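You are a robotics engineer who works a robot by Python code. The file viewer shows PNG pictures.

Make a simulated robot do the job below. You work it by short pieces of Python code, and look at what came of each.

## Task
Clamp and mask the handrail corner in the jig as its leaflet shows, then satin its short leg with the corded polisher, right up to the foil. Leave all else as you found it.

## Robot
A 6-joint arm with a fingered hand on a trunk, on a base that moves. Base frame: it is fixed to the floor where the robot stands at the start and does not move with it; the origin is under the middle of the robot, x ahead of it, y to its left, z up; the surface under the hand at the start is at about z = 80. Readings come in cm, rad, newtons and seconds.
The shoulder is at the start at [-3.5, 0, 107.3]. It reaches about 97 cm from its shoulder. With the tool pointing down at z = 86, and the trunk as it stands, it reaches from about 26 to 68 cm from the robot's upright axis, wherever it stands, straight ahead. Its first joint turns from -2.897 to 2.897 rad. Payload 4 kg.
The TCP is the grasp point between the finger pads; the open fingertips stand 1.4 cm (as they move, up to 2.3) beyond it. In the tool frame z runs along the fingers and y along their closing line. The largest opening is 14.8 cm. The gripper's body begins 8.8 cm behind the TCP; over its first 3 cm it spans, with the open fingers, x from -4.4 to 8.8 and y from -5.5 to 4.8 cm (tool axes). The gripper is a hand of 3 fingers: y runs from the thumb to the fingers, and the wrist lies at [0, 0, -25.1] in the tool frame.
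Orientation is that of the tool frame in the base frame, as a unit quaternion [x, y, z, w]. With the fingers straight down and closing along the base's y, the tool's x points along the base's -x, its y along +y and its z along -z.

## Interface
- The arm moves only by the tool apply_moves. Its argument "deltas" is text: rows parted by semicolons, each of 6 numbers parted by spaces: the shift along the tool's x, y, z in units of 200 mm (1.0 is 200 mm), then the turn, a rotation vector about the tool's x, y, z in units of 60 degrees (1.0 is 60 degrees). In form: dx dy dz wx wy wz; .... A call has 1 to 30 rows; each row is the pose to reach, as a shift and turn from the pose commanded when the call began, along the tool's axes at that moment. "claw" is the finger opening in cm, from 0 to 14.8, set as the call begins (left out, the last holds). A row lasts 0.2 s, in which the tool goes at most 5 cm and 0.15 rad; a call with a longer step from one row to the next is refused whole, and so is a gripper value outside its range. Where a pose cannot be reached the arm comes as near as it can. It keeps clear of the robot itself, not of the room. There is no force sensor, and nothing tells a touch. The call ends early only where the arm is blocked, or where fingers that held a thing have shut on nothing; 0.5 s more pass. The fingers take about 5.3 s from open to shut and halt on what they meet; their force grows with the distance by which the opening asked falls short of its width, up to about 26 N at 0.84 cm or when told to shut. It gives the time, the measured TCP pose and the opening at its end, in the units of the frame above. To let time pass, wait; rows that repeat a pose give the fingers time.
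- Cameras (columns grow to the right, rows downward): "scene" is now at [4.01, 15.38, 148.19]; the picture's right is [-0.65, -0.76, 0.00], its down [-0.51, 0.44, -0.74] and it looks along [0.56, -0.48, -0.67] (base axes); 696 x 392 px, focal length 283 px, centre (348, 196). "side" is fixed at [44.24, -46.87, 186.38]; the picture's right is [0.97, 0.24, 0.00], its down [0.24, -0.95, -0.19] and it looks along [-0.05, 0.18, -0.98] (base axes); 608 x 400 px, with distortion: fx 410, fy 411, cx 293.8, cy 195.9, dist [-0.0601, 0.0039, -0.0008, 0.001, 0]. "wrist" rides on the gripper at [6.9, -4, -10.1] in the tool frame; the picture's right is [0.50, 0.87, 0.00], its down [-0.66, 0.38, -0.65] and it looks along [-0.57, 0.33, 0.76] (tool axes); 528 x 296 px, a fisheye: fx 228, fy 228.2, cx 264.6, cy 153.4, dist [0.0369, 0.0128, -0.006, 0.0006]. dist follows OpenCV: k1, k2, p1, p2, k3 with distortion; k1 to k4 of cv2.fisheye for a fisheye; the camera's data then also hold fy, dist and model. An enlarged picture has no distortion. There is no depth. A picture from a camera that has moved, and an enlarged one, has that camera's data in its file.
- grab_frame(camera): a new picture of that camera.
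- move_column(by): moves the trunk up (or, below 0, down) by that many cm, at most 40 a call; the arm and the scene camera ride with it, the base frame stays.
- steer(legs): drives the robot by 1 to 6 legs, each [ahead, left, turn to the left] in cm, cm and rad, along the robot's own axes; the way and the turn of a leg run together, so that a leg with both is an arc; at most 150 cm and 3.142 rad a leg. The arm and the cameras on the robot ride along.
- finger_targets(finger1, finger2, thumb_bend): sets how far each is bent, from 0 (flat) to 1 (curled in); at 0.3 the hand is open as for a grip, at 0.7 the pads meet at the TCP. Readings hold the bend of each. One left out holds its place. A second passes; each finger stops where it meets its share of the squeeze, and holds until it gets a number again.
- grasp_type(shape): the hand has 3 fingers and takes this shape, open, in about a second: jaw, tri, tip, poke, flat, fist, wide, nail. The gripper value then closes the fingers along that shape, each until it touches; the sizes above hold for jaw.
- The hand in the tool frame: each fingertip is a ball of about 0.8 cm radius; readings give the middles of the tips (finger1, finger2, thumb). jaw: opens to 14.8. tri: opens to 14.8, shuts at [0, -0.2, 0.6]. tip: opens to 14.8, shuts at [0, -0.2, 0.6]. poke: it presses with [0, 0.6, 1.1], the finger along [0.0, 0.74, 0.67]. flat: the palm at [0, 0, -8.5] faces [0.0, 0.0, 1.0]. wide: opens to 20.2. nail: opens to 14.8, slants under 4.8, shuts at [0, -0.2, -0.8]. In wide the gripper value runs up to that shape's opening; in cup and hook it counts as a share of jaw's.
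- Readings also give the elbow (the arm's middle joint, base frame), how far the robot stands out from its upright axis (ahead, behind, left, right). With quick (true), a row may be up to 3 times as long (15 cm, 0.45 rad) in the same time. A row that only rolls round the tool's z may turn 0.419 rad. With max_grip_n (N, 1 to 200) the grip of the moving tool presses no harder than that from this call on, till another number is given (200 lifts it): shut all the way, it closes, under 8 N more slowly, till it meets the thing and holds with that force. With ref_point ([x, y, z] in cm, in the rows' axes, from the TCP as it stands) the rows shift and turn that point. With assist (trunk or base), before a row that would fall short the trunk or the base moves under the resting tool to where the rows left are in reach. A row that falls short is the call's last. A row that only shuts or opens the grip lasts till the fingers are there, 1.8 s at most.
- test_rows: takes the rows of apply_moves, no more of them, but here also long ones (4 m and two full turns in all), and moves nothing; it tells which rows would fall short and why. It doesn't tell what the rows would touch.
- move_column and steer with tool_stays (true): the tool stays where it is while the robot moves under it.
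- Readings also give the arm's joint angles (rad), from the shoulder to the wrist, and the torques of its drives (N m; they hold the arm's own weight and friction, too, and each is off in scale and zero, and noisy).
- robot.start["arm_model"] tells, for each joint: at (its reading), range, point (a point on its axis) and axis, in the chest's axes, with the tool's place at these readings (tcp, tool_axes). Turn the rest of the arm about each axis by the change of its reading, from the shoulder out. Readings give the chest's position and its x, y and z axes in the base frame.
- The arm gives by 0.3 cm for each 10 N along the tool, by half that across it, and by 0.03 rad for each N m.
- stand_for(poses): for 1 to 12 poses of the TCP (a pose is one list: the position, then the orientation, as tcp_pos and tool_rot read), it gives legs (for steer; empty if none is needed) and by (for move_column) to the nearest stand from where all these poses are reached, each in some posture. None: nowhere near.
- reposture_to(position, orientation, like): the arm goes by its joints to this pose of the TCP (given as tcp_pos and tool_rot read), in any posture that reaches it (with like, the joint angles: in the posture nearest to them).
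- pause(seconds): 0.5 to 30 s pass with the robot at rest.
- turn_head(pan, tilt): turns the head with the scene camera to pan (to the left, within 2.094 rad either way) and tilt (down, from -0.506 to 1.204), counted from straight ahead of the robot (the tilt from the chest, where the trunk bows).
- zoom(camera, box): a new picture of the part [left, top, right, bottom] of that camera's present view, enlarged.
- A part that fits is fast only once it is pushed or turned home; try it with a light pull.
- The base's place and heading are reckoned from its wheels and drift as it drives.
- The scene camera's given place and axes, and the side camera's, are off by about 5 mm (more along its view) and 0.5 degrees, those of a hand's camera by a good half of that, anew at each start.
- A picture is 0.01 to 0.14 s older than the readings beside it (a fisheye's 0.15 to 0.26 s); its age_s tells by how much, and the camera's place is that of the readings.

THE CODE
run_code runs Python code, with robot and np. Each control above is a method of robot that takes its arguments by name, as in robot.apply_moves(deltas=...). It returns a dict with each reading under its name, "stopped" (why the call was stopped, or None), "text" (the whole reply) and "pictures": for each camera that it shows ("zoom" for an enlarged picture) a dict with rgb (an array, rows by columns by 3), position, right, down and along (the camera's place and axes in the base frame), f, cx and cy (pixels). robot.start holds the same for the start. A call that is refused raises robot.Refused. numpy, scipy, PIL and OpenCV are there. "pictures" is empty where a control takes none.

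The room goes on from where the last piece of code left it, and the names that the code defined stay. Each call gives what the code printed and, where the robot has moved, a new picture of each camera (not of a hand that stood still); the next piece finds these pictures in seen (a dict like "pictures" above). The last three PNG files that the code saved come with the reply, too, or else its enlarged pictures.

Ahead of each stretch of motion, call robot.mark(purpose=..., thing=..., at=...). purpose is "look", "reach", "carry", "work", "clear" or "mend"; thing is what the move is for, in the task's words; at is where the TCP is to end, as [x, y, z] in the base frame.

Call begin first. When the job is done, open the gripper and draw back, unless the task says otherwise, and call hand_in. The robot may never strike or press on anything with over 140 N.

Request:
begin()

```text
The code runs in /workdir/runs/start0.
time_s: 0.0
tcp_pos: [9.62, -41.51, 102.95]
tool_rot: [0.001, 1.0, 0.0, -0.001]
gripper_width: 14.79
shape: jaw
bend: [0.3, 0.3, 0.3]
fingertips: [[7.12, 4.02, 0.6], [-7.1, 4.05, 0.66], [0.06, -8.16, 0.66]]
joint angles: [1.346, 0.185, 0.0, 1.894, 0.19, 1.033, -3.011]
joint torques: [3.5, -13.3, -1.24, -5.42, 0.15, 0.05, -0.05]
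elbow: [4.53, -10.32, 142.3]
trunk travel left (down, up): [-22.5, 9.2]
robot x, y, heading: [0.04, 0.05, 0.003]
stands out: [26.0, 30.2, 36.2, 50.7]
chest position: [-6.45, -0.12, 107.77]
chest axes: [[0.9857, 0.0, -0.1686], [0.0, 1.0, 0.0], [0.1686, 0.0, 0.9857]]
head pan, tilt: [-0.71, 0.737]
at 0 s; pictures: scene, wrist, side
```

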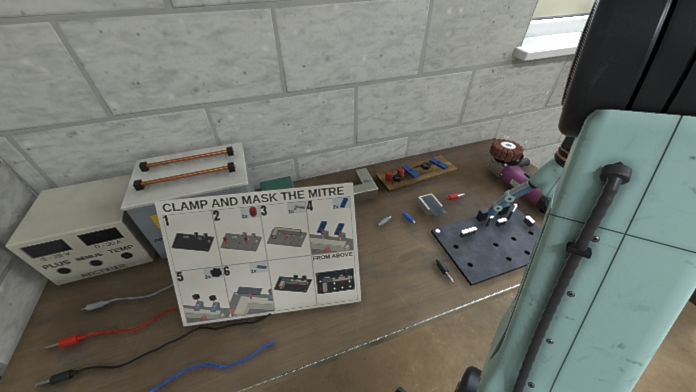

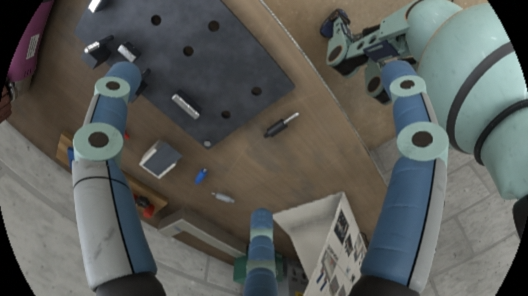

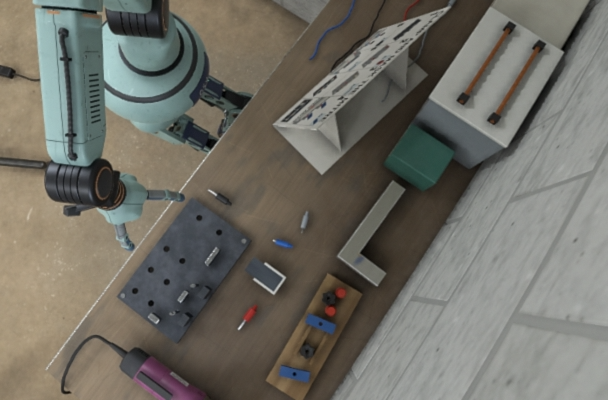

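```python
from PIL import Image
print(robot.start['text'])
print(robot.start.keys())
print(robot.start['arm_model'])
def Z(cam,box,name):
    r=robot.zoom(camera=cam,box=box)
    p=r['pictures']['zoom']
    Image.fromarray(p['rgb']).save(name+'.png')
    return p
p=Z('scene',[145,175,370,330],'leaf')
print({k:(v.shape if k=='rgb' else v) for k,v in p.items()})
p=Z('scene',[155,200,270,275],'leaf1')
p=Z('scene',[250,190,365,265],'leaf2')
```

```text
time_s: 0.0
tcp_pos: [9.62, -41.51, 102.95]
tool_rot: [0.001, 1.0, 0.0, -0.001]
gripper_width: 14.79
shape: jaw
bend: [0.3, 0.3, 0.3]
fingertips: [[7.12, 4.02, 0.6], [-7.1, 4.05, 0.66], [0.06, -8.16, 0.66]]
joint angles: [1.346, 0.185, 0.0, 1.894, 0.19, 1.033, -3.011]
joint torques: [3.5, -13.3, -1.24, -5.42, 0.15, 0.05, -0.05]
elbow: [4.53, -10.32, 142.3]
trunk travel left (down, up): [-22.5, 9.2]
robot x, y, heading: [0.04, 0.05, 0.003]
stands out: [26.0, 30.2, 36.2, 50.7]
chest position: [-6.45, -0.12, 107.77]
chest axes: [[0.9857, 0.0, -0.1686], [0.0, 1.0, 0.0], [0.1686, 0.0, 0.9857]]
head pan, tilt: [-0.71, 0.737]
dict_keys(['stopped', 'text', 'time_s', 'tcp_pos', 'tool_rot', 'gripper_width', 'shape', 'bend', 'fingertips', 'joint angles', 'joint torques', 'elbow', 'trunk travel left (down, up)', 'robot x, y, heading', 'stands out', 'chest position', 'chest axes', 'head pan, tilt', 'pictures', 'arm_model'])
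{'at': [1.34547, 0.18413, 0.0, 1.89351, 0.19024, 1.03393, -3.00999], 'range': [[-2.86234, 2.86234], [-1.46608, 2.05949], [0.0, 0.0], [0.03491, 2.56563], [-2.86234, 2.86234], [-2.00713, 2.00713], [-3.00197, 3.00197]], 'point': [[3.0, 0.0, -16.75], [3.0, 0.0, 0.0], [3.46, -2.01, 11.04], [5.37, -10.33, 36.11], [7.94, -21.55, 34.07], [12.53, -41.58, 22.66], [13.69, -41.58, 15.75]], 'axis': [[0.0, 0.0, -1.0], [0.9747, 0.2233, 0.0], [0.0, 0.0, 0.0], [0.9747, 0.2233, 0.0], [0.1953, -0.8522, -0.4855], [0.9777, 0.1298, 0.1654], [0.1668, -0.0003, -0.986]], 'slides': [False, False, False, False, False, False, False], 'tcp': [16.71, -41.59, -2.06], 'tool_axes': [[-0.986, 0.0015, -0.1668], [0.0015, 1.0, -0.0001], [0.1668, -0.0003, -0.986]]}
{'position': array([  4.01,  15.38, 148.19]), 'right': array([-0.6526, -0.7577,  0.    ]), 'down': array([-0.5087,  0.4381, -0.7412]), 'along': array([ 0.5616, -0.4837, -0.6713]), 'f': 716.0, 'cx': 576.9, 'cy': 53.1, 'age_s': 0.021, 'rgb': (392, 696, 3)}
at 0 s; pictures: leaf.png, leaf1.png, leaf2.png
```

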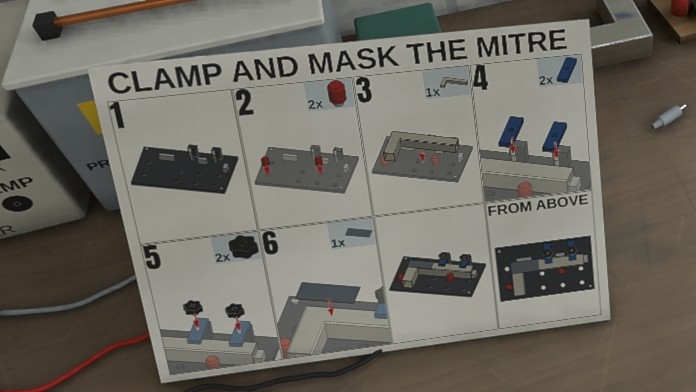

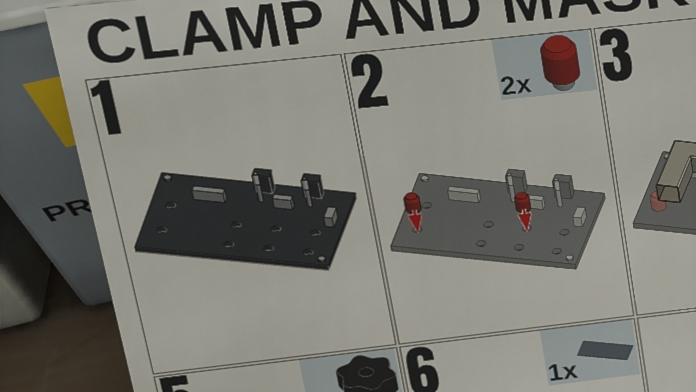

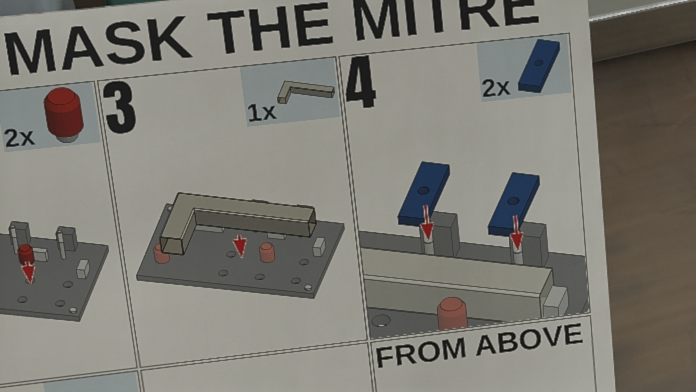

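```python
p=Z('scene',[308,260,368,298],'leaf3')
p=Z('scene',[262,262,322,300],'leaf4')
p=Z('scene',[170,260,280,325],'leaf5')
```

```text
at 0 s; pictures: leaf3.png, leaf4.png, leaf5.png
```

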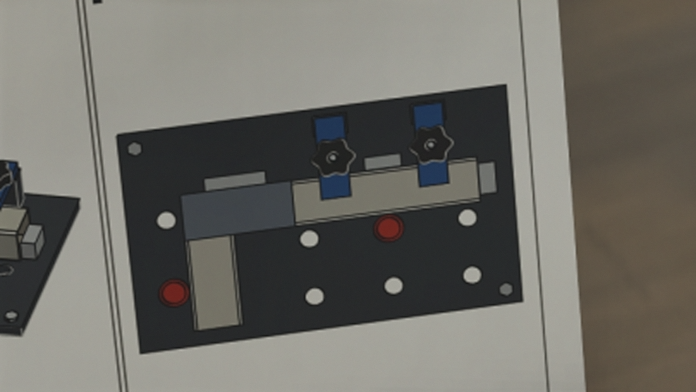

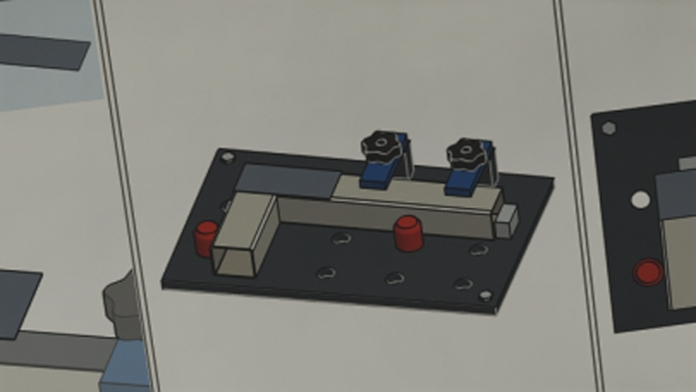

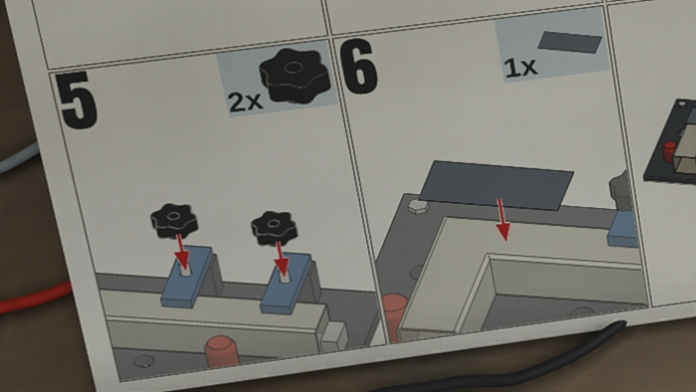

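```python
p=Z('side',[100,190,290,350],'s1')
p=Z('side',[250,260,400,400],'s2')
p=Z('side',[40,290,240,400],'s3')
```

```text
at 0 s; pictures: s1.png, s2.png, s3.png
```

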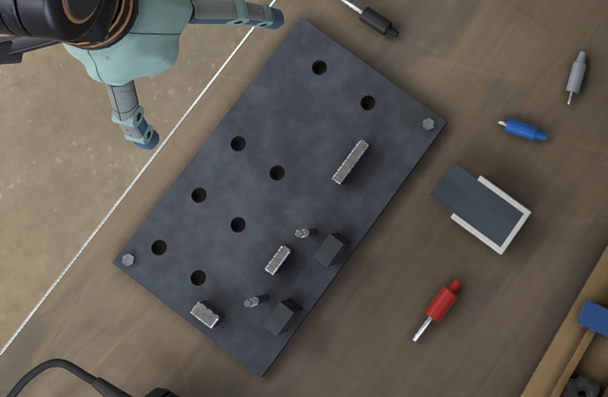

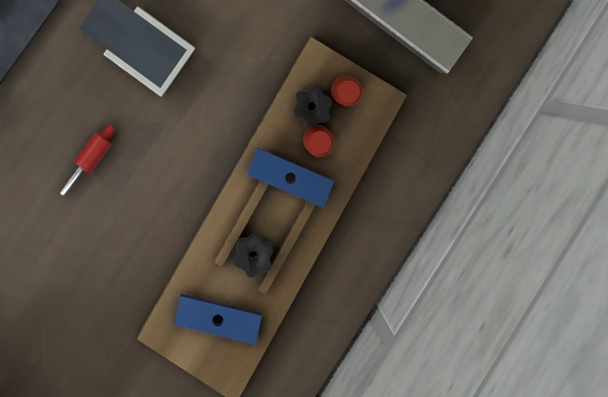

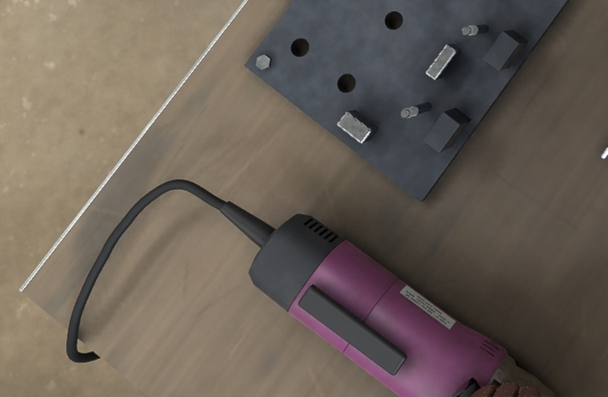

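```python
p=Z('scene',[425,190,555,290],'c1')
p=Z('scene',[350,150,470,215],'c2')
p=Z('scene',[470,130,580,215],'c3')
```

```text
at 0 s; pictures: c1.png, c2.png, c3.png
```

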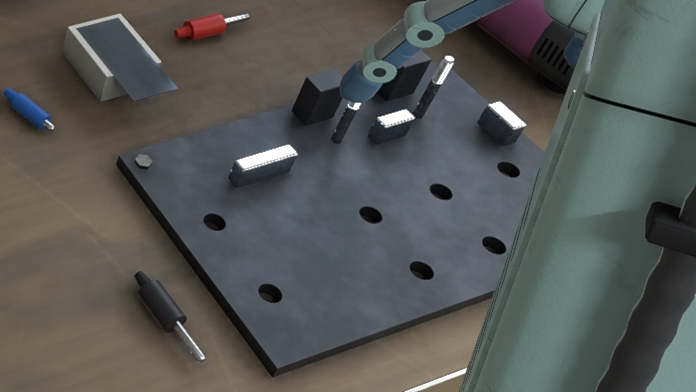

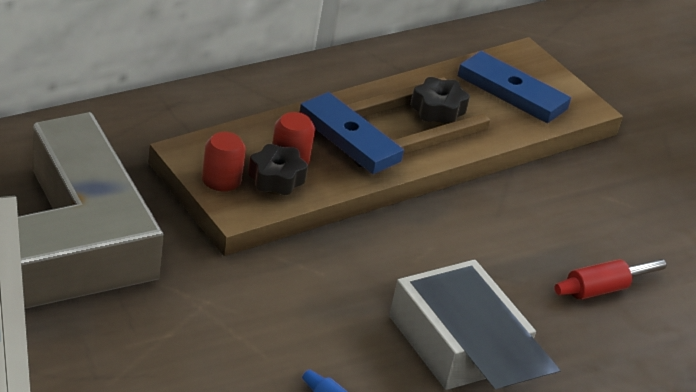

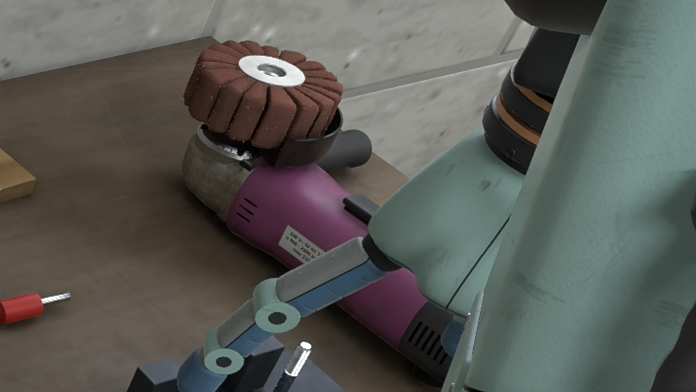

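```python
p=Z('side',[310,170,440,295],'s4')
p=Z('scene',[485,135,545,175],'c4')
p=Z('wrist',[0,0,200,150],'w1')
```

```text
at 0 s; pictures: s4.png, c4.png, w1.png
```

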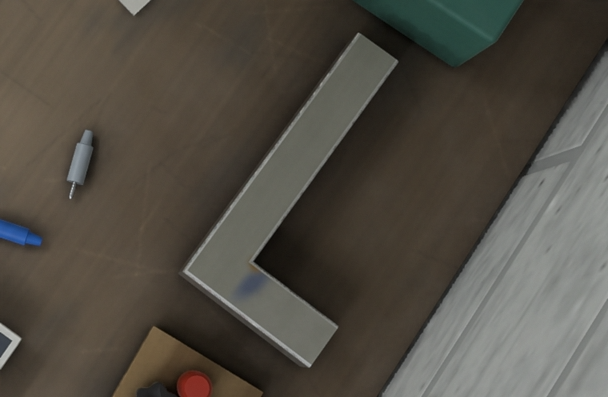

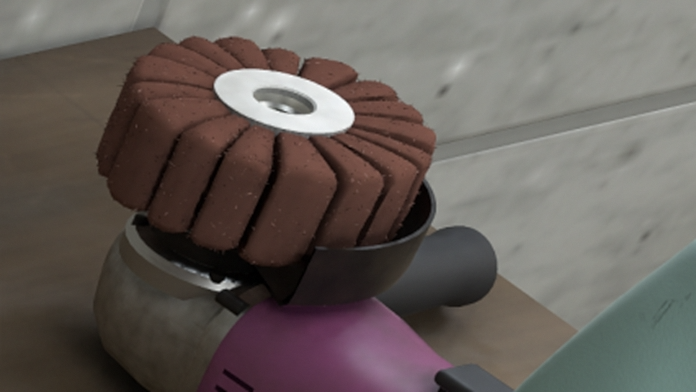

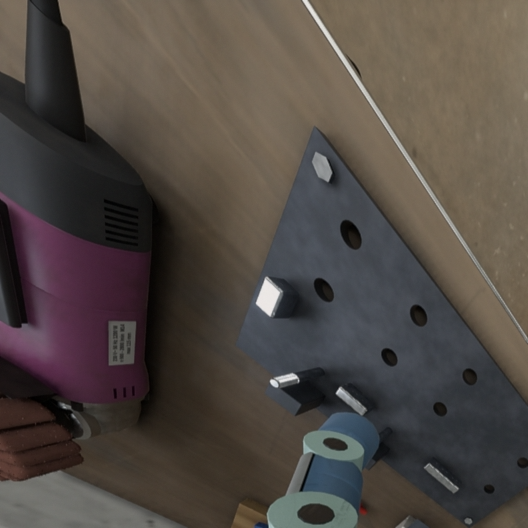

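```python
import cv2, pickle
from scipy.spatial.transform import Rotation as Rot
from scipy.optimize import least_squares
np.set_printoptions(precision=3,suppress=True,linewidth=160)
for c,p in robot.start['pictures'].items():
    print(c,{k:(v.shape if k=='rgb' else v) for k,v in p.items()})
PICS={}
def Z(cam,box,name,save=True):
    r=robot.zoom(camera=cam,box=box)
    p=r['pictures']['zoom']
    p['cam']=cam
    if save: Image.fromarray(p['rgb']).save(name+'.png')
    PICS[name]=p
    return p
r=robot.zoom(camera='wrist',box=[60,0,260,150])
print(r['text'], r.keys())
print({k:(v.shape if k=='rgb' else v) for k,v in r['pictures']['zoom'].items()})
r=robot.zoom(camera='side',box=[100,190,290,350])
print({k:(v.shape if k=='rgb' else v) for k,v in r['pictures']['zoom'].items()})
print([m for m in dir(robot) if not m.startswith('_')])
import time
```

```text
scene {'position': array([  4.01,  15.38, 148.19]), 'right': array([-0.653, -0.758,  0.   ]), 'down': array([-0.509,  0.438, -0.741]), 'along': array([ 0.562, -0.484, -0.671]), 'f': 283.1, 'cx': 348.0, 'cy': 196.0, 'age_s': 0.021, 'rgb': (392, 696, 3)}
wrist {'position': array([  2.84, -45.56, 113.18]), 'right': array([-0.499,  0.867,  0.001]), 'down': array([0.656, 0.377, 0.653]), 'along': array([ 0.565,  0.327, -0.757]), 'f': 228.0, 'cx': 264.6, 'cy': 153.4, 'fy': 228.2, 'dist': array([ 0.037,  0.013, -0.006,  0.001]), 'model': 'fisheye', 'age_s': 0.222, 'rgb': (296, 528, 3)}
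side {'position': array([ 44.24, -46.87, 186.38]), 'right': array([0.97 , 0.243, 0.   ]), 'down': array([ 0.239, -0.953, -0.186]), 'along': array([-0.045,  0.18 , -0.983]), 'f': 410.0, 'cx': 293.8, 'cy': 195.9, 'fy': 411.0, 'dist': array([-0.06 ,  0.004, -0.001,  0.001,  0.   ]), 'model': 'radial', 'age_s': 0.086, 'rgb': (400, 608, 3)}
1.62 times; it has an f, cx and cy of its own dict_keys(['stopped', 'text', '1.62 times; it has an f, cx and cy of its own', 'pictures'])
{'position': array([  2.84, -45.56, 113.18]), 'right': array([-0.499,  0.867,  0.001]), 'down': array([0.656, 0.377, 0.653]), 'along': array([ 0.565,  0.327, -0.757]), 'f': 368.6, 'cx': 535.2, 'cy': 467.2, 'age_s': 0.222, 'rgb': (528, 528, 3)}
{'position': array([ 44.24, -46.87, 186.38]), 'right': array([0.97 , 0.243, 0.   ]), 'down': array([ 0.239, -0.953, -0.186]), 'along': array([-0.045,  0.18 , -0.983]), 'f': 994.9, 'cx': 549.6, 'cy': 14.1, 'age_s': 0.086, 'rgb': (397, 608, 3)}
['Refused', 'start']
at 0 s; pictures: 017_zoom.png, 018_zoom.png
```

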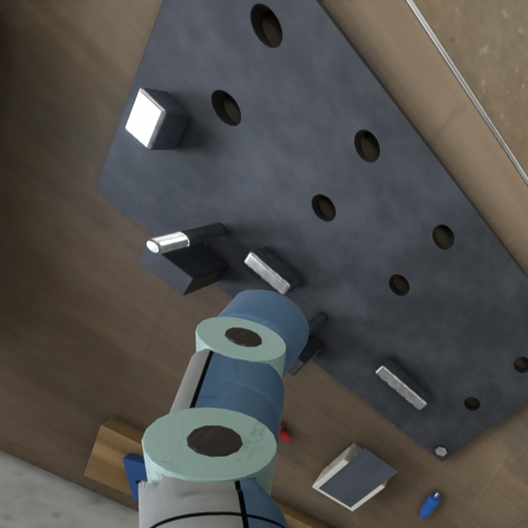

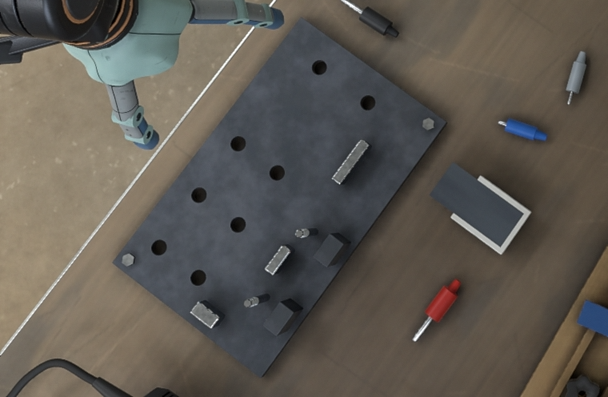

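```python
PICS['w2']=robot.zoom(camera='wrist',box=[60,0,260,150])['pictures']['zoom']; PICS['w2']['cam']='wrist'
for n,c,b in [('s1','side',[100,190,290,350]),('s2','side',[250,260,400,400]),('s3','side',[40,290,240,400]),('s4','side',[310,170,440,295]),('c1','scene',[425,190,555,290]),('c2','scene',[350,150,470,215]),('c3','scene',[470,130,580,215]),('c4','scene',[485,135,545,175]),('w1','wrist',[0,0,200,150])]:
    Z(c,b,n,save=False)
def ray(p,u,v):
    if isinstance(p,str): p=PICS[p]
    d=p['along']+p['right']*(u-p['cx'])/p['f']+p['down']*(v-p['cy'])/p['f']
    return p['position'],d/np.linalg.norm(d)
def onz(p,u,v,z):
    o,d=ray(p,u,v); return o+d*(z-o[2])/d[2]
def tri(*obs):
    A=np.zeros((3,3));b=np.zeros(3);rs=[ray(*o) for o in obs]
    for o,d in rs:
        M=np.eye(3)-np.outer(d,d);A+=M;b+=M@o
    x=np.linalg.solve(A,b)
    return x,[round(float(np.linalg.norm(np.cross(x-o,d))),2) for o,d in rs]
hs=dict(A=(319,67),B=(367,102),C=(238,143),D=(277,172),E=(198,195),F=(237,224),G=(158,247),H=(198,277))
hc=dict(A=(270,293),B=(214,221),C=(421,270),D=(370,214),E=(493,245),F=(440,191),H=(508,170))
hw=dict(G=(266,25),H=(226,107),E=(367,145),F=(323,207),C=(443,237),D=(399,284),A=(522,364),B=(472,403))
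for k in hs:
    print(k,tri(('s1',*hs[k]),('w2',*hw[k])), tri(('s1',*hs[k]),('c1',*hc[k])) if k in hc else '', tri(('w2',*hw[k]),('c1',*hc[k])) if k in hc else '')
print('pin1',tri(('s2',346,90),('c2',225,143)),'pin2',tri(('s2',318,141),('c2',294,123)))
print('knob1',tri(('s2',312,106),('c2',279,160)),'knob2',tri(('s2',253,255),('c2',441,92)))
print('strap1',tri(('s2',290,177),('c2',351,126)),'strap2',tri(('s2',218,320),('c2',515,80)))
print('foil',tri(('s1',431,196),('c2',496,388)),tri(('s1',454,165),('c2',559,370)))
print('rail',tri(('s4',186,272),('c2',161,233)),tri(('s4',338,327),('c2',36,124)))
print('table edge',onz('s3',21,290,80),onz('s3',246,0,80),onz('s1',275,0,80))
print('polisher', onz('s3',270,237,83),onz('s3',480,380,83))
```

```text
A (array([ 16.758, -38.979,  80.437]), [0.05, 0.05]) (array([ 16.649, -39.321,  81.705]), [0.48, 0.48]) (array([ 16.118, -39.272,  82.075]), [0.06, 0.06])
B (array([ 22.852, -41.38 ,  80.692]), [0.02, 0.02]) (array([ 22.723, -41.655,  81.919]), [0.42, 0.42]) (array([ 22.145, -41.584,  82.15 ]), [0.17, 0.17])
C (array([ 10.736, -48.984,  80.405]), [0.1, 0.1]) (array([ 10.688, -49.06 ,  81.837]), [0.53, 0.53]) (array([ 10.209, -48.864,  82.409]), [0.03, 0.03])
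D (array([ 15.646, -50.897,  80.505]), [0.12, 0.12]) (array([ 15.567, -50.939,  81.947]), [0.52, 0.52]) (array([ 14.96 , -50.717,  82.448]), [0.09, 0.09])
E (array([  8.284, -55.203,  80.53 ]), [0.15, 0.15]) (array([  8.294, -55.158,  81.836]), [0.51, 0.51]) (array([  7.852, -54.719,  82.591]), [0.04, 0.04])
F (array([ 13.222, -57.031,  80.836]), [0.16, 0.16]) (array([ 13.164, -56.971,  82.021]), [0.49, 0.49]) (array([ 12.616, -56.526,  82.714]), [0.04, 0.04])
G (array([  5.941, -61.254,  80.892]), [0.21, 0.21])  
H (array([ 10.872, -63.133,  80.872]), [0.22, 0.22]) (array([ 10.788, -63.018,  81.942]), [0.57, 0.57]) (array([ 10.215, -62.132,  83.052]), [0.02, 0.02])
pin1 (array([ 56.066, -48.601,  85.728]), [0.21, 0.21]) pin2 (array([ 54.649, -53.363,  85.752]), [0.24, 0.24])
knob1 (array([ 53.503, -50.719,  84.852]), [0.32, 0.32]) knob2 (array([ 51.365, -63.951,  84.974]), [0.39, 0.39])
strap1 (array([ 53.005, -56.998,  84.688]), [0.35, 0.35]) strap2 (array([ 49.737, -69.954,  84.022]), [0.45, 0.45])
foil (array([ 33.08 , -48.661,  81.582]), [1.07, 1.07]) (array([ 32.316, -46.517,  85.834]), [1.97, 1.97])
rail (array([ 53.565, -40.373,  84.648]), [0.35, 0.35]) (array([ 65.898, -41.6  ,  85.063]), [0.26, 0.26])
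table edge [-10.736 -85.999  80.   ] [ -0.029 -58.483  80.   ] [  9.899 -33.092  80.   ]
polisher [  9.36  -75.993  83.   ] [ 29.388 -82.301  83.   ]
at 0 s; pictures: 026_zoom.png, 027_zoom.png, 028_zoom.png
```

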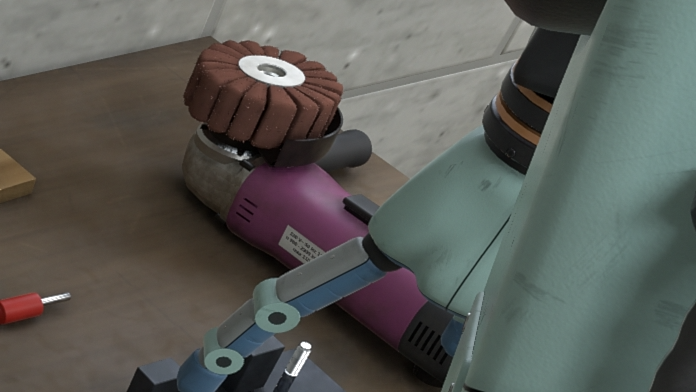

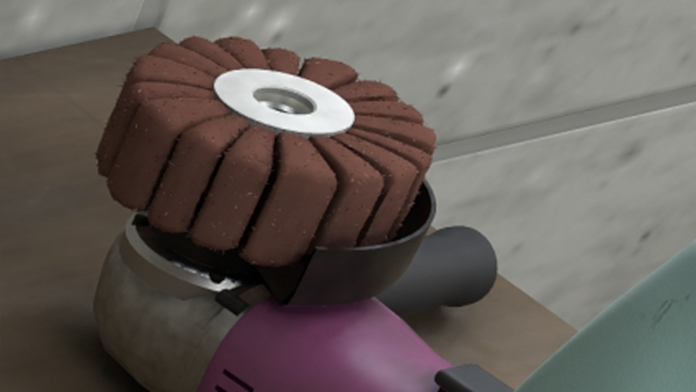

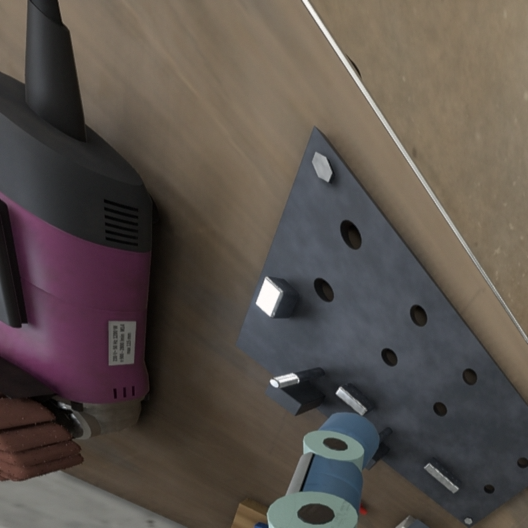

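```python
p=Z('side',[0,40,90,110],'s5')
p=Z('side',[60,0,300,190],'s6')
p=Z('side',[110,335,215,400],'s7')
```

```text
at 0 s; pictures: s5.png, s6.png, s7.png
```

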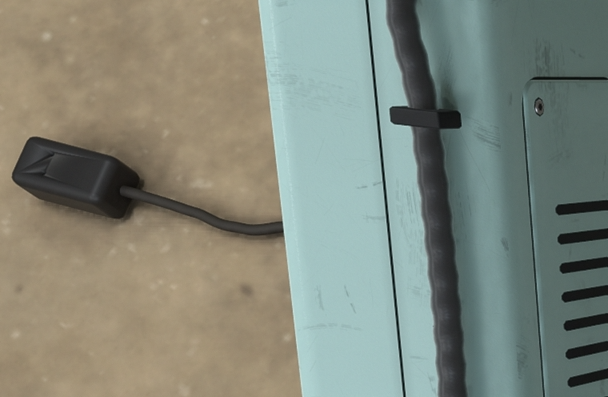

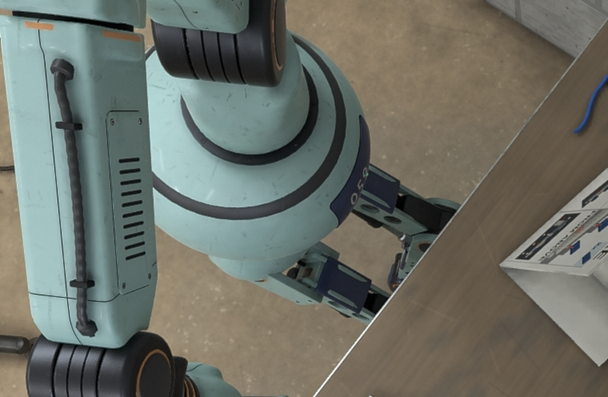

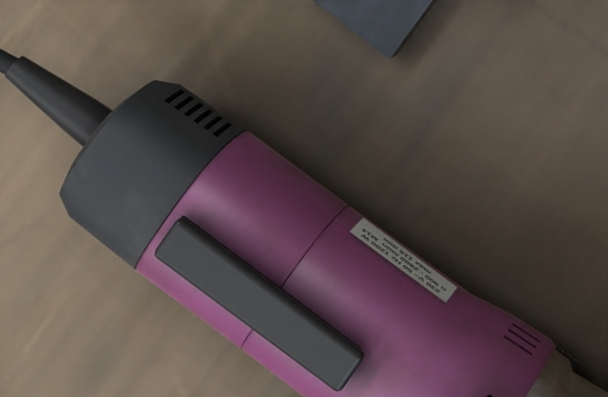

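```python
AM=robot.start['arm_model']
JP=np.array(AM['point']);JA=np.array(AM['axis']);J0=np.array(AM['at']);JR=np.array(AM['range'])
IDX=[0,1,3,4,5,6]
def chest(st):
    return np.array(st['chest position']),np.array(st['chest axes']).T
def fk(q,ch,pts=False):
    R=np.eye(3);t=np.zeros(3);P=[]
    for i in range(7):
        P.append(R@JP[i]+t)
        if i==2: continue
        a=JA[i]/np.linalg.norm(JA[i]);Ri=Rot.from_rotvec(a*(q[i]-J0[i])).as_matrix()
        t=t+R@(JP[i]-Ri@JP[i]);R=R@Ri
    p=R@np.array(AM['tcp'])+t;T=R@np.array(AM['tool_axes']).T
    c,C=ch
    if pts: return c+C@p,C@T,[c+C@x for x in P]
    return c+C@p,C@T
def ik(p,R,q0,ch):
    q0=np.array(q0,float)
    def f(x):
        q=np.zeros(7);q[IDX]=x;pp,RR=fk(q,ch)
        return np.r_[pp-p,30*Rot.from_matrix(RR@R.T).as_rotvec()]
    s=least_squares(f,np.clip(q0[IDX],JR[IDX,0]+1e-4,JR[IDX,1]-1e-4),bounds=(JR[IDX,0],JR[IDX,1]))
    q=np.zeros(7);q[IDX]=s.x
    return q,np.linalg.norm(s.fun)
ST=robot.start
print(fk(ST['joint angles'],chest(ST),True))
TH=np.radians(-21.3)
EX=np.array([np.cos(TH),np.sin(TH),0]);EY=np.array([-np.sin(TH),np.cos(TH),0]);EZ=np.array([0,0,1.])
def W(X,Y,z): return EX*X+EY*Y+EZ*z
def T(p): return np.array([p@EX,p@EY,p[2]])
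def Rdown(ydeg):
    # tool y axis points at this heading (deg, table frame: 0 = into the bench, 90 = left)
    a=np.radians(ydeg);y=EX*np.cos(a)+EY*np.sin(a);z=-EZ
    return np.c_[np.cross(y,z),y,z]
def pose(p,R): return [float(x) for x in np.r_[p,Rot.from_matrix(R).as_quat()]]
sets={'pins':[(W(70,-25,84),90),(W(70,-25,95),90),(W(30,-30,83),90),(W(33,-48,83),90)],
'all':[(W(70,-25,84),90),(W(70,-25,92),90),(W(30,-30,83),90),(W(33,-48,83),90),(W(72,-47,84),90),(W(72,-47,92),90),(W(66,-10,84),0),(W(66,-10,92),0),(W(40,-52,88),90)],
'far':[(W(80,0,84),90)]}
for k,s in sets.items():
    r=robot.stand_for(poses=[pose(p,Rdown(a)) for p,a in s]);print(k,r['text'])
```

```text
(array([  9.636, -41.721, 102.873]), array([[-1.   ,  0.001, -0.002],
       [ 0.001,  1.   , -0.   ],
       [ 0.002, -0.   , -1.   ]]), [array([-6.317, -0.12 , 90.754]), array([ -3.493,  -0.12 , 107.264]), array([ -1.177,  -2.14 , 118.067]), array([  4.931, -10.482, 142.449]), array([  7.111, -21.701, 139.99 ]), array([  9.694, -41.718, 127.945]), array([  9.669, -41.716, 120.938])])
pins legs: [[7.5, -15.0, 0.0], [0.0, 0.0, -0.262]]
by: 0.0
all legs: None
by: None
far legs: [[15.0, -7.5, 0.0], [0.0, 0.0, -0.262]]
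by: -10.0
at 0 s; pictures: scene, wrist, side
```

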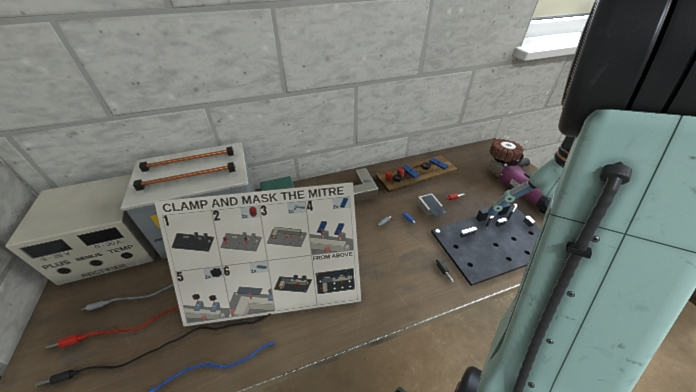

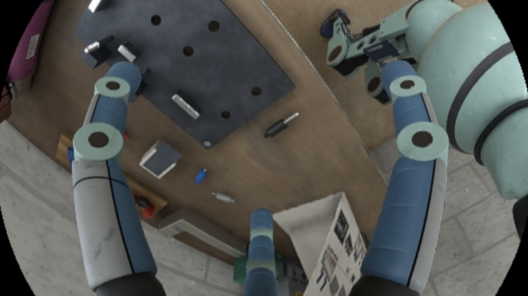

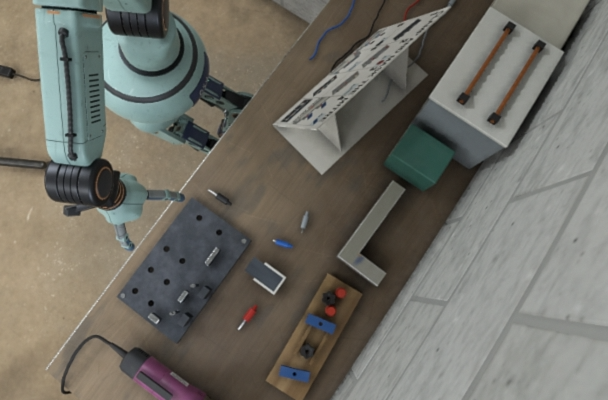

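```python
def cur(st=None):
    st=st or ST
    return np.array(st['tcp_pos'],float),Rot.from_quat(st['tool_rot']).as_matrix()
CMD=list(cur())
def rows(ps,base=None):
    p0,R0=base or CMD
    out=[]
    for p,R in ps:
        d=R0.T@(p-p0)/20;w=Rot.from_matrix(R0.T@R).as_rotvec()/(np.pi/3)
        out.append(' '.join('%.5f'%x for x in np.r_[d,w]))
    return '; '.join(out)
for ang in (0,-30,-60):
  for r_ in (18,21,24,27,66,68,70):
    a=np.radians(ang);p=np.array([r_*np.cos(a),r_*np.sin(a),84.])
    R=Rdown(21.3+ang+90)
    mid=np.array([40*np.cos(a),40*np.sin(a),95.])
    r=robot.test_rows(deltas=rows([(mid,R),(p+[0,0,8],R),(p,R)]))
    print(ang,r_,r['text'][:300].replace('\n',' | '))
for uv in [(372,150),(360,195),(335,228),(300,255)]:
    print(uv,[T(onz('s6',*uv,z)) for z in (70,80)])
print('edge',T(onz('s6',460,205,80)),T(onz('s6',315,395,80)))
print('knee',T(onz('s6',460,205,40)),T(onz('s6',380,305,40)))
```

```text
0 18 would fall short: row 2, 3 (row 2: joint 3 at its end (1 is at the shoulder); short by 4.3 cm and 0.0 rad; the last pose is in reach with the trunk moved by -20.0 cm; with assist the robot looks for a place from which the rows are in reach) | fingertips at the last pose, as now bent (base frame): [[10
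0 21 would fall short: row 2, 3 (row 2: joint 3 at its end (1 is at the shoulder); short by 1.7 cm and 0.0 rad; the last pose is in reach with the trunk moved by -15.0 cm; with assist the robot looks for a place from which the rows are in reach) | fingertips at the last pose, as now bent (base frame): [[13
0 24 every row is in reach | fingertips at the last pose, as now bent (base frame): [[16.9, 4.0, 83.4], [31.1, 4.0, 83.4], [24.0, -8.3, 83.4]]
0 27 every row is in reach | fingertips at the last pose, as now bent (base frame): [[19.9, 4.0, 83.4], [34.1, 4.0, 83.4], [27.0, -8.3, 83.4]]
0 66 every row is in reach | fingertips at the last pose, as now bent (base frame): [[58.9, 4.0, 83.4], [73.1, 4.0, 83.4], [66.0, -8.3, 83.4]]
0 68 every row is in reach | fingertips at the last pose, as now bent (base frame): [[60.9, 4.0, 83.4], [75.1, 4.1, 83.4], [68.0, -8.3, 83.4]]
0 70 would fall short: row 2, 3 (row 2: the arm is stretched; short by 2.0 cm and 0.0 rad; the last pose is in reach with the trunk moved by 5.0 cm; with assist the robot looks for a place from which the rows are in reach) | fingertips at the last pose, as now bent (base frame): [[62.9, 4.0, 83.4], [77.1, 
-30 18 would fall short: row 2, 3 (row 2: joint 3 at its end (1 is at the shoulder); short by 5.0 cm and 0.0 rad; the last pose is in reach with the trunk moved by -20.0 cm; with assist the robot looks for a place from which the rows are in reach) | fingertips at the last pose, as now bent (base frame): [[11
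-30 21 would fall short: row 2, 3 (row 2: joint 3 at its end (1 is at the shoulder); short by 2.1 cm and 0.0 rad; no clear posture reaches the last pose from here; it does with the base 0.0 cm ahead and 10.0 to the left; it does with the tool turned by [-0.07, 0.244, 0.0] rad about the base axes; with assi
-30 24 would fall short: row 3 (row 3: joint 3 at its end (1 is at the shoulder); short by 4.0 cm and 0.0 rad; the last pose is in reach with the trunk moved by -5.0 cm; with assist the robot looks for a place from which the rows are in reach) | fingertips at the last pose, as now bent (base frame): [[16.7, 
-30 27 every row is in reach | fingertips at the last pose, as now bent (base frame): [[19.3, -6.5, 83.4], [31.6, -13.6, 83.4], [19.3, -20.7, 83.4]]
-30 66 every row is in reach | fingertips at the last pose, as now bent (base frame): [[53.1, -26.0, 83.4], [65.4, -33.0, 83.4], [53.1, -40.2, 83.4]]
-30 68 every row is in reach | fingertips at the last pose, as now bent (base frame): [[54.8, -27.0, 83.4], [67.1, -34.1, 83.4], [54.9, -41.2, 83.4]]
-30 70 would fall short: row 2, 3 (row 2: the arm is stretched; short by 1.3 cm and 0.0 rad; the last pose is in reach with the trunk moved by 5.0 cm; with assist the robot looks for a place from which the rows are in reach) | fingertips at the last pose, as now bent (base frame): [[56.6, -28.0, 83.4], [68.9
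-60 18 would fall short: row 2, 3 (row 2: joint 3 at its end (1 is at the shoulder); short by 6.1 cm and 0.0 rad; no clear posture reaches the last pose from here; it does with the base 0.0 cm ahead and 10.0 to the left; it does with the tool turned by [0.14, 0.506, 0.0] rad about the base axes; with assis
-60 21 would fall short: row 2, 3 (row 2: joint 3 at its end (1 is at the shoulder); short by 3.3 cm and 0.0 rad; no clear posture reaches the last pose from here; it does with the base 0.0 cm ahead and 10.0 to the left; it does with the tool turned by [0.07, 0.244, 0.0] rad about the base axes; with assis
-60 24 would fall short: row 2, 3 (row 2: joint 3 at its end (1 is at the shoulder); short by 0.4 cm and 0.0 rad; the last pose is in reach with the trunk moved by -10.0 cm; with assist the robot looks for a place from which the rows are in reach) | fingertips at the last pose, as now bent (base frame): [[12
-60 27 every row is in reach | fingertips at the last pose, as now bent (base frame): [[13.6, -15.3, 83.4], [20.7, -27.6, 83.4], [6.5, -27.6, 83.4]]
-60 66 every row is in reach | fingertips at the last pose, as now bent (base frame): [[33.1, -49.0, 83.4], [40.2, -61.3, 83.4], [26.0, -61.3, 83.4]]
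-60 68 every row is in reach | fingertips at the last pose, as now bent (base frame): [[34.1, -50.8, 83.4], [41.2, -63.1, 83.4], [27.0, -63.1, 83.4]]
-60 70 every row is in reach | fingertips at the last pose, as now bent (base frame): [[35.1, -52.5, 83.4], [42.2, -64.8, 83.4], [28.0, -64.8, 83.4]]
(372, 150) [array([ 1.205,  7.976, 70.   ]), array([ 6.106,  4.919, 80.   ])]
(360, 195) [array([ 4.198,  1.127, 70.   ]), array([ 8.842, -1.342, 80.   ])]
(335, 228) [array([ 4.382, -5.201, 70.   ]), array([ 9.01 , -7.126, 80.   ])]
(300, 255) [array([  2.772, -11.553,  70.   ]), array([  7.539, -12.932,  80.   ])]
edge [20.918  5.432 80.   ] [ 21.209 -26.971  80.   ]
knee [ 6.883 17.852 40.   ] [ 6.545 -6.503 40.   ]
at 0 s; pictures: scene, wrist, side
```

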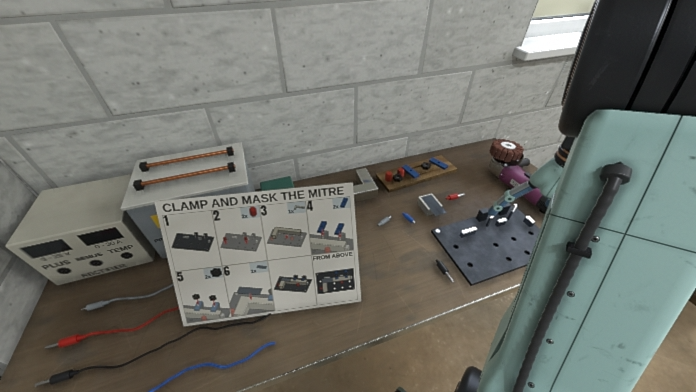

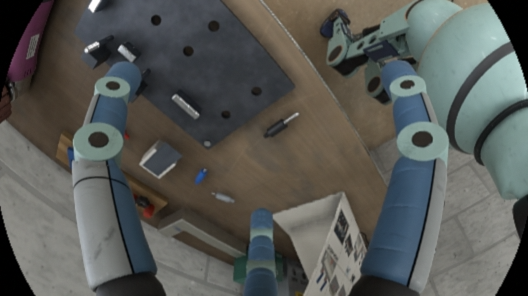

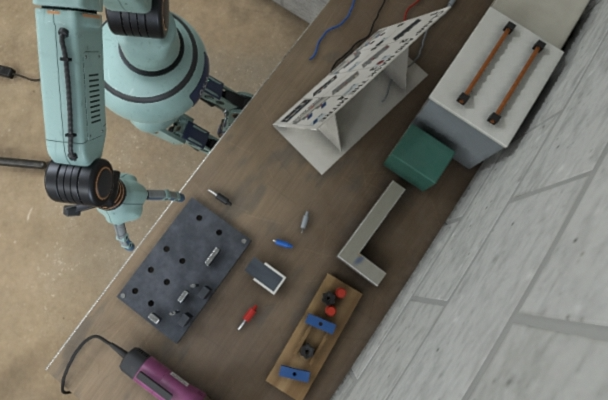

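```python
NAT={c:robot.start['pictures'][c] for c in ('scene','wrist','side')}
def projn(p,X):
    # native picture projection
    X=np.atleast_2d(X)-p['position'];x=X@p['right'];y=X@p['down'];z=X@p['along']
    a=x/z;b=y/z
    m=p.get('model')
    if m=='fisheye':
        r=np.hypot(x,y);th=np.arctan2(r,z);k=p['dist'];td=th*(1+k[0]*th**2+k[1]*th**4+k[2]*th**6+k[3]*th**8)
        a=x/r*td;b=y/r*td
    elif m=='radial':
        k=p['dist'];r2=a*a+b*b;s=1+k[0]*r2+k[1]*r2**2
        a,b=a*s+2*k[2]*a*b+k[3]*(r2+2*a*a),b*s+k[2]*(r2+2*b*b)+2*k[3]*a*b
    return np.c_[p['cx']+p['f']*a,p['cy']+p.get('fy',p['f'])*b]
proj=projn
def ZP(cam,X,half,name,save=False,asp=None):
    # zoom about a 3D point, half = half width in native px
    n=robot.grab_frame(camera=cam)['pictures'][cam] if cam not in NAT else NAT[cam]
    NAT[cam]=n
    h,w=n['rgb'].shape[:2];u,v=projn(n,X)[0]
    hv=half*(asp or (1 if cam=='wrist' else h/w))
    box=[int(max(0,u-half)),int(max(0,v-hv)),int(min(w,u+half)),int(min(h,v+hv))]
    p=Z(cam,box,name,save);p['st']={k:v for k,v in ST.items() if k not in('pictures','arm_model')};p['stand']=STAND
    return p
STAND=0
def tips(st=None):
    st=st or ST;p,R=cur(st);return p+np.array(st['fingertips'])@R.T
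def sheet(imgs,name,h=None):
    h=h or max(i.shape[0] for i in imgs)
    Image.fromarray(np.hstack([cv2.resize(i,(int(i.shape[1]*h/i.shape[0]),h),interpolation=cv2.INTER_CUBIC) if i.shape[0]!=h else i for i in imgs])).save(name+'.png')
def sphere_outline(p,c,r,n=60):
    d=c-p['position'];L=np.linalg.norm(d);d=d/L
    a=np.cross(d,p['down']);a/=np.linalg.norm(a);b=np.cross(d,a)
    t=np.linspace(0,2*np.pi,n,endpoint=False)[:,None]
    return c-d*r*r/L+r*np.sqrt(1-r*r/L/L)*(a*np.cos(t)+b*np.sin(t))
def draw(img,p,X,col=(255,255,0),closed=True,s=1):
    uv=(proj(p,X))*s-0.5
    cv2.polylines(img,[np.round(uv*16).astype(np.int32)],closed,col,1,cv2.LINE_AA,4)
ims=[]
for i,t in enumerate(tips()):
    p=ZP('wrist',t,32,'tip0_%d'%i);im=p['rgb'].copy();draw(im,p,sphere_outline(p,t,0.8));ims.append(im);print(im.shape,p['f'])
sheet(ims,'tips',420)
```

```text
(528, 528, 3) 1149.7
(528, 528, 3) 1741.1
(528, 528, 3) 1176.1
at 0 s; pictures: tips.png
```

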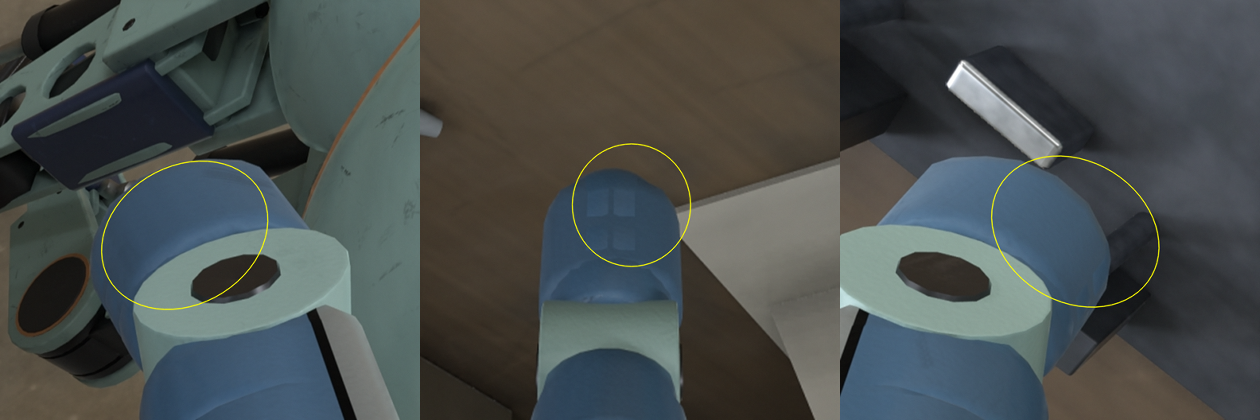

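```python
a=ZP('side',np.array([54.5,-52.5,84.5]),42,'s_pins',True)
b=ZP('scene',np.array([54.5,-52.5,84.5]),30,'c_pins',True)
c=ZP('side',np.array([35,-49,82.5]),42,'s_foil',False)
d=ZP('scene',np.array([34,-49,82.5]),26,'c_foil',False)
sheet([c['rgb'],d['rgb']],'foil',392)
print(c['rgb'].shape,d['rgb'].shape)
```

```text
(397, 608, 3) (392, 696, 3)
at 0 s; pictures: s_pins.png, c_pins.png, foil.png
```

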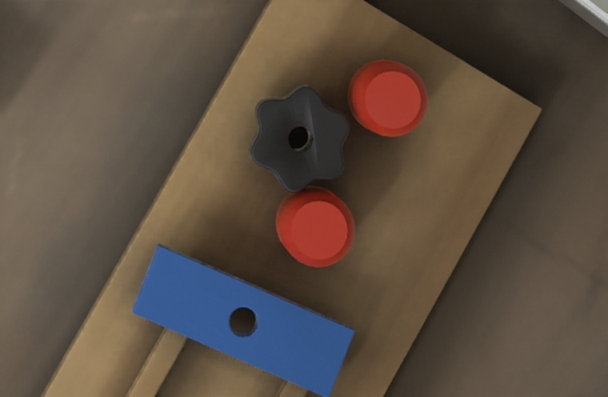

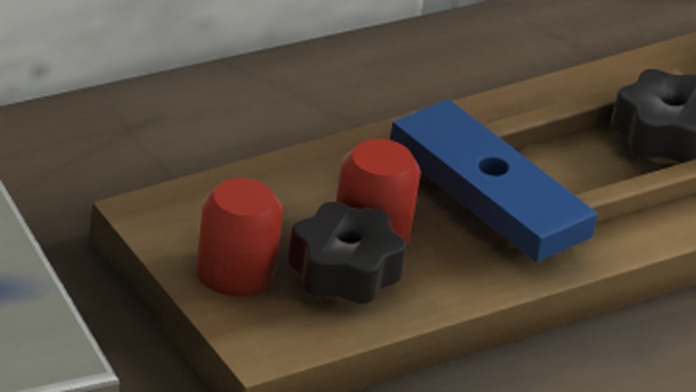

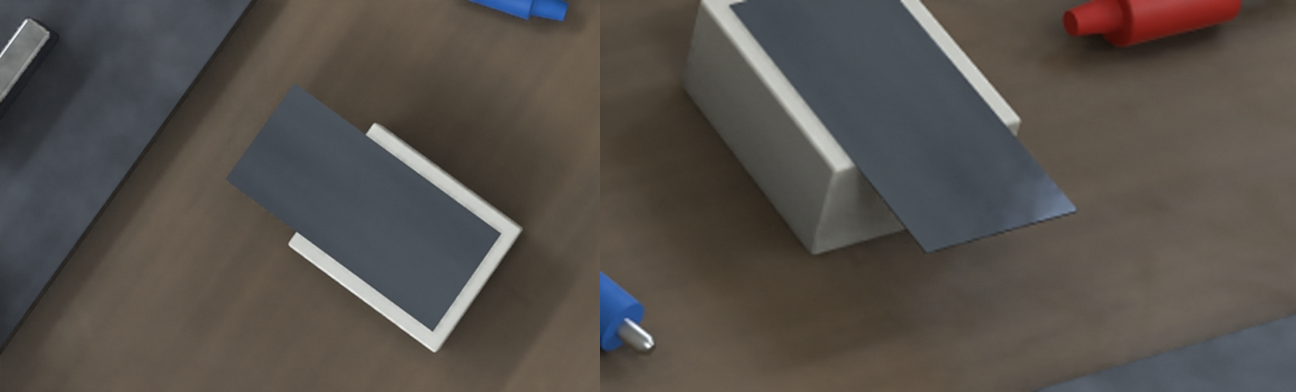

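```python
from scipy.ndimage import map_coordinates, gaussian_filter
for n,p in PICS.items():
    p.setdefault('stand',0); p.setdefault('st',{k:v for k,v in ST.items() if k not in('pictures','arm_model')})
CAL={'side':np.zeros(6),'scene':np.zeros(6),'wrist':np.zeros(6)}; SD={0:np.zeros(3)}; PN={}
def Rz(a): return Rot.from_rotvec([0,0,a]).as_matrix()
def toW(p,k=None):
    s=SD[STAND if k is None else k]; return np.asarray(p)@Rz(s[2]).T+[s[0],s[1],0]
def toB(p,k=None):
    s=SD[STAND if k is None else k]; return (np.asarray(p)-[s[0],s[1],0])@Rz(s[2])
def pkey(p): return (p['cam'],round(p['st']['time_s'],2)) if p['cam']!='side' else None
def cc(p,cal=None,sd=None,pn=None):
    # corrected camera, in the world frame
    if isinstance(p,str): p=PICS[p]
    cal=cal or CAL; sd=sd or SD; pn=PN if pn is None else pn
    M=np.c_[p['right'],p['down'],p['along']];c=cal[p['cam']]+pn.get(pkey(p),0)
    o=p['position']+M@c[:3];M=M@Rot.from_rotvec(c[3:]).as_matrix()
    if p['cam']!='side':
        s=sd[p['stand']];o=Rz(s[2])@o+[s[0],s[1],0];M=Rz(s[2])@M
    q=dict(p);q.update(position=o,right=M[:,0],down=M[:,1],along=M[:,2]);return q
def circ(c,r,n=72,ax=None):
    t=np.linspace(0,2*np.pi,n,endpoint=False)
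    a,b=(np.array([1.,0,0]),np.array([0,1.,0])) if ax is None else ax
    return np.asarray(c)+r*(np.cos(t)[:,None]*a+np.sin(t)[:,None]*b)
def edge_prof(img,uv):
    return np.stack([map_coordinates(img[...,k],[uv[...,1]-.5,uv[...,0]-.5],order=1,mode='nearest') for k in range(3)],-1)
def fit_circle(p,c,r,pol=0,sr=0.25,show=None,fixr=False):
    # horizontal circle near c; pol=+1: brighter outside
    img=gaussian_filter(p['rgb'].astype(float),(.7,.7,0));c=np.array(c,float)
    for it in range(3):
        t=np.linspace(0,2*np.pi,72,endpoint=False);D=np.c_[np.cos(t),np.sin(t),0*t];s=np.linspace(-sr,sr,41)
        X=c+(r+s)[None,:,None]*D[:,None,:]
        v=edge_prof(img,proj(p,X.reshape(-1,3)).reshape(72,41,2));g=np.gradient(v,axis=1)
        g=np.linalg.norm(g,axis=2) if pol==0 else pol*g.sum(2)
        j=g.argmax(1);E=X[np.arange(72),j];w=np.sqrt(np.clip(g.max(1)/np.median(g.max(1)),0,1.5))
        f=least_squares(lambda x:np.r_[w*(np.hypot(E[:,0]-x[0],E[:,1]-x[1])-(r if fixr else x[2])),1e-3*(x[2]-r)],[c[0],c[1],r],loss='cauchy',f_scale=0.02)
        c[:2]=f.x[:2];r=f.x[2];sr=max(sr*.6,.08)
    if show is not None: draw(show,p,circ(c,r))
    return c,r,float(np.median(abs(f.fun)))
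OBS={}
def ob(name,pic,u,v,s=1.0): OBS[(name,pic)]=(u,v,s)
def obc(name,pic,c,r,pol=0,show=None,sr=.25,s=.5):
    p=cc(pic);c,r,e=fit_circle(p,c,r,pol,sr,show);u,v=proj(p,c)[0];ob(name,pic,u,v,s);return c,round(r,3),round(e,3)
ims=[]
for pic,hh in (('s1',hs),('c1',hc),('w2',hw)):
    im=PICS[pic]['rgb'].copy()
    for k,uv in hh.items():
        if pic=='w2' and k=='A': continue
        print(pic,k,obc('h'+k,pic,onz(pic,*uv,81.2),0.8,1,im))
    ims.append(im)
sheet(ims,'fit',400)
ZP('wrist',np.array([25,-42,81]),70,'w3',True)
ZP('wrist',np.array([50,-52,84]),45,'w4',True)
```

```text
s1 A (array([ 17.027, -39.13 ,  81.2  ]), np.float64(0.771), 0.016)
s1 B (array([ 23.066, -41.479,  81.2  ]), np.float64(0.773), 0.018)
s1 C (array([ 11.059, -48.938,  81.2  ]), np.float64(0.782), 0.016)
s1 D (array([ 15.913, -50.833,  81.2  ]), np.float64(0.773), 0.021)
s1 E (array([  8.687, -55.001,  81.2  ]), np.float64(0.778), 0.014)
s1 F (array([ 13.537, -56.89 ,  81.2  ]), np.float64(0.773), 0.022)
s1 G (array([  6.331, -61.069,  81.2  ]), np.float64(0.779), 0.02)
s1 H (array([ 11.165, -62.98 ,  81.2  ]), np.float64(0.772), 0.02)
c1 A (array([ 16.312, -40.013,  81.2  ]), np.float64(0.799), 0.016)
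c1 B (array([ 22.48 , -42.469,  81.2  ]), np.float64(0.796), 0.02)
c1 C (array([ 10.223, -50.015,  81.2  ]), np.float64(0.794), 0.018)
c1 D (array([ 15.174, -51.988,  81.2  ]), np.float64(0.79), 0.021)
c1 E (array([  7.828, -56.208,  81.2  ]), np.float64(0.785), 0.022)
c1 F (array([ 12.761, -58.188,  81.2  ]), np.float64(0.78), 0.023)
c1 H (array([ 10.354, -64.408,  81.2  ]), np.float64(0.795), 0.023)
w2 G (array([  5.838, -61.257,  81.2  ]), np.float64(0.804), 0.011)
w2 H (array([ 10.74 , -63.126,  81.2  ]), np.float64(0.807), 0.013)
w2 E (array([  8.174, -55.115,  81.2  ]), np.float64(0.804), 0.008)
w2 F (array([ 13.091, -56.99 ,  81.2  ]), np.float64(0.797), 0.014)
w2 C (array([ 10.534, -48.973,  81.2  ]), np.float64(0.796), 0.012)
w2 D (array([ 15.445, -50.853,  81.2  ]), np.float64(0.789), 0.015)
w2 B (array([ 22.627, -41.374,  81.2  ]), np.float64(0.774), 0.018)
at 0 s; pictures: fit.png, w3.png, w4.png
```

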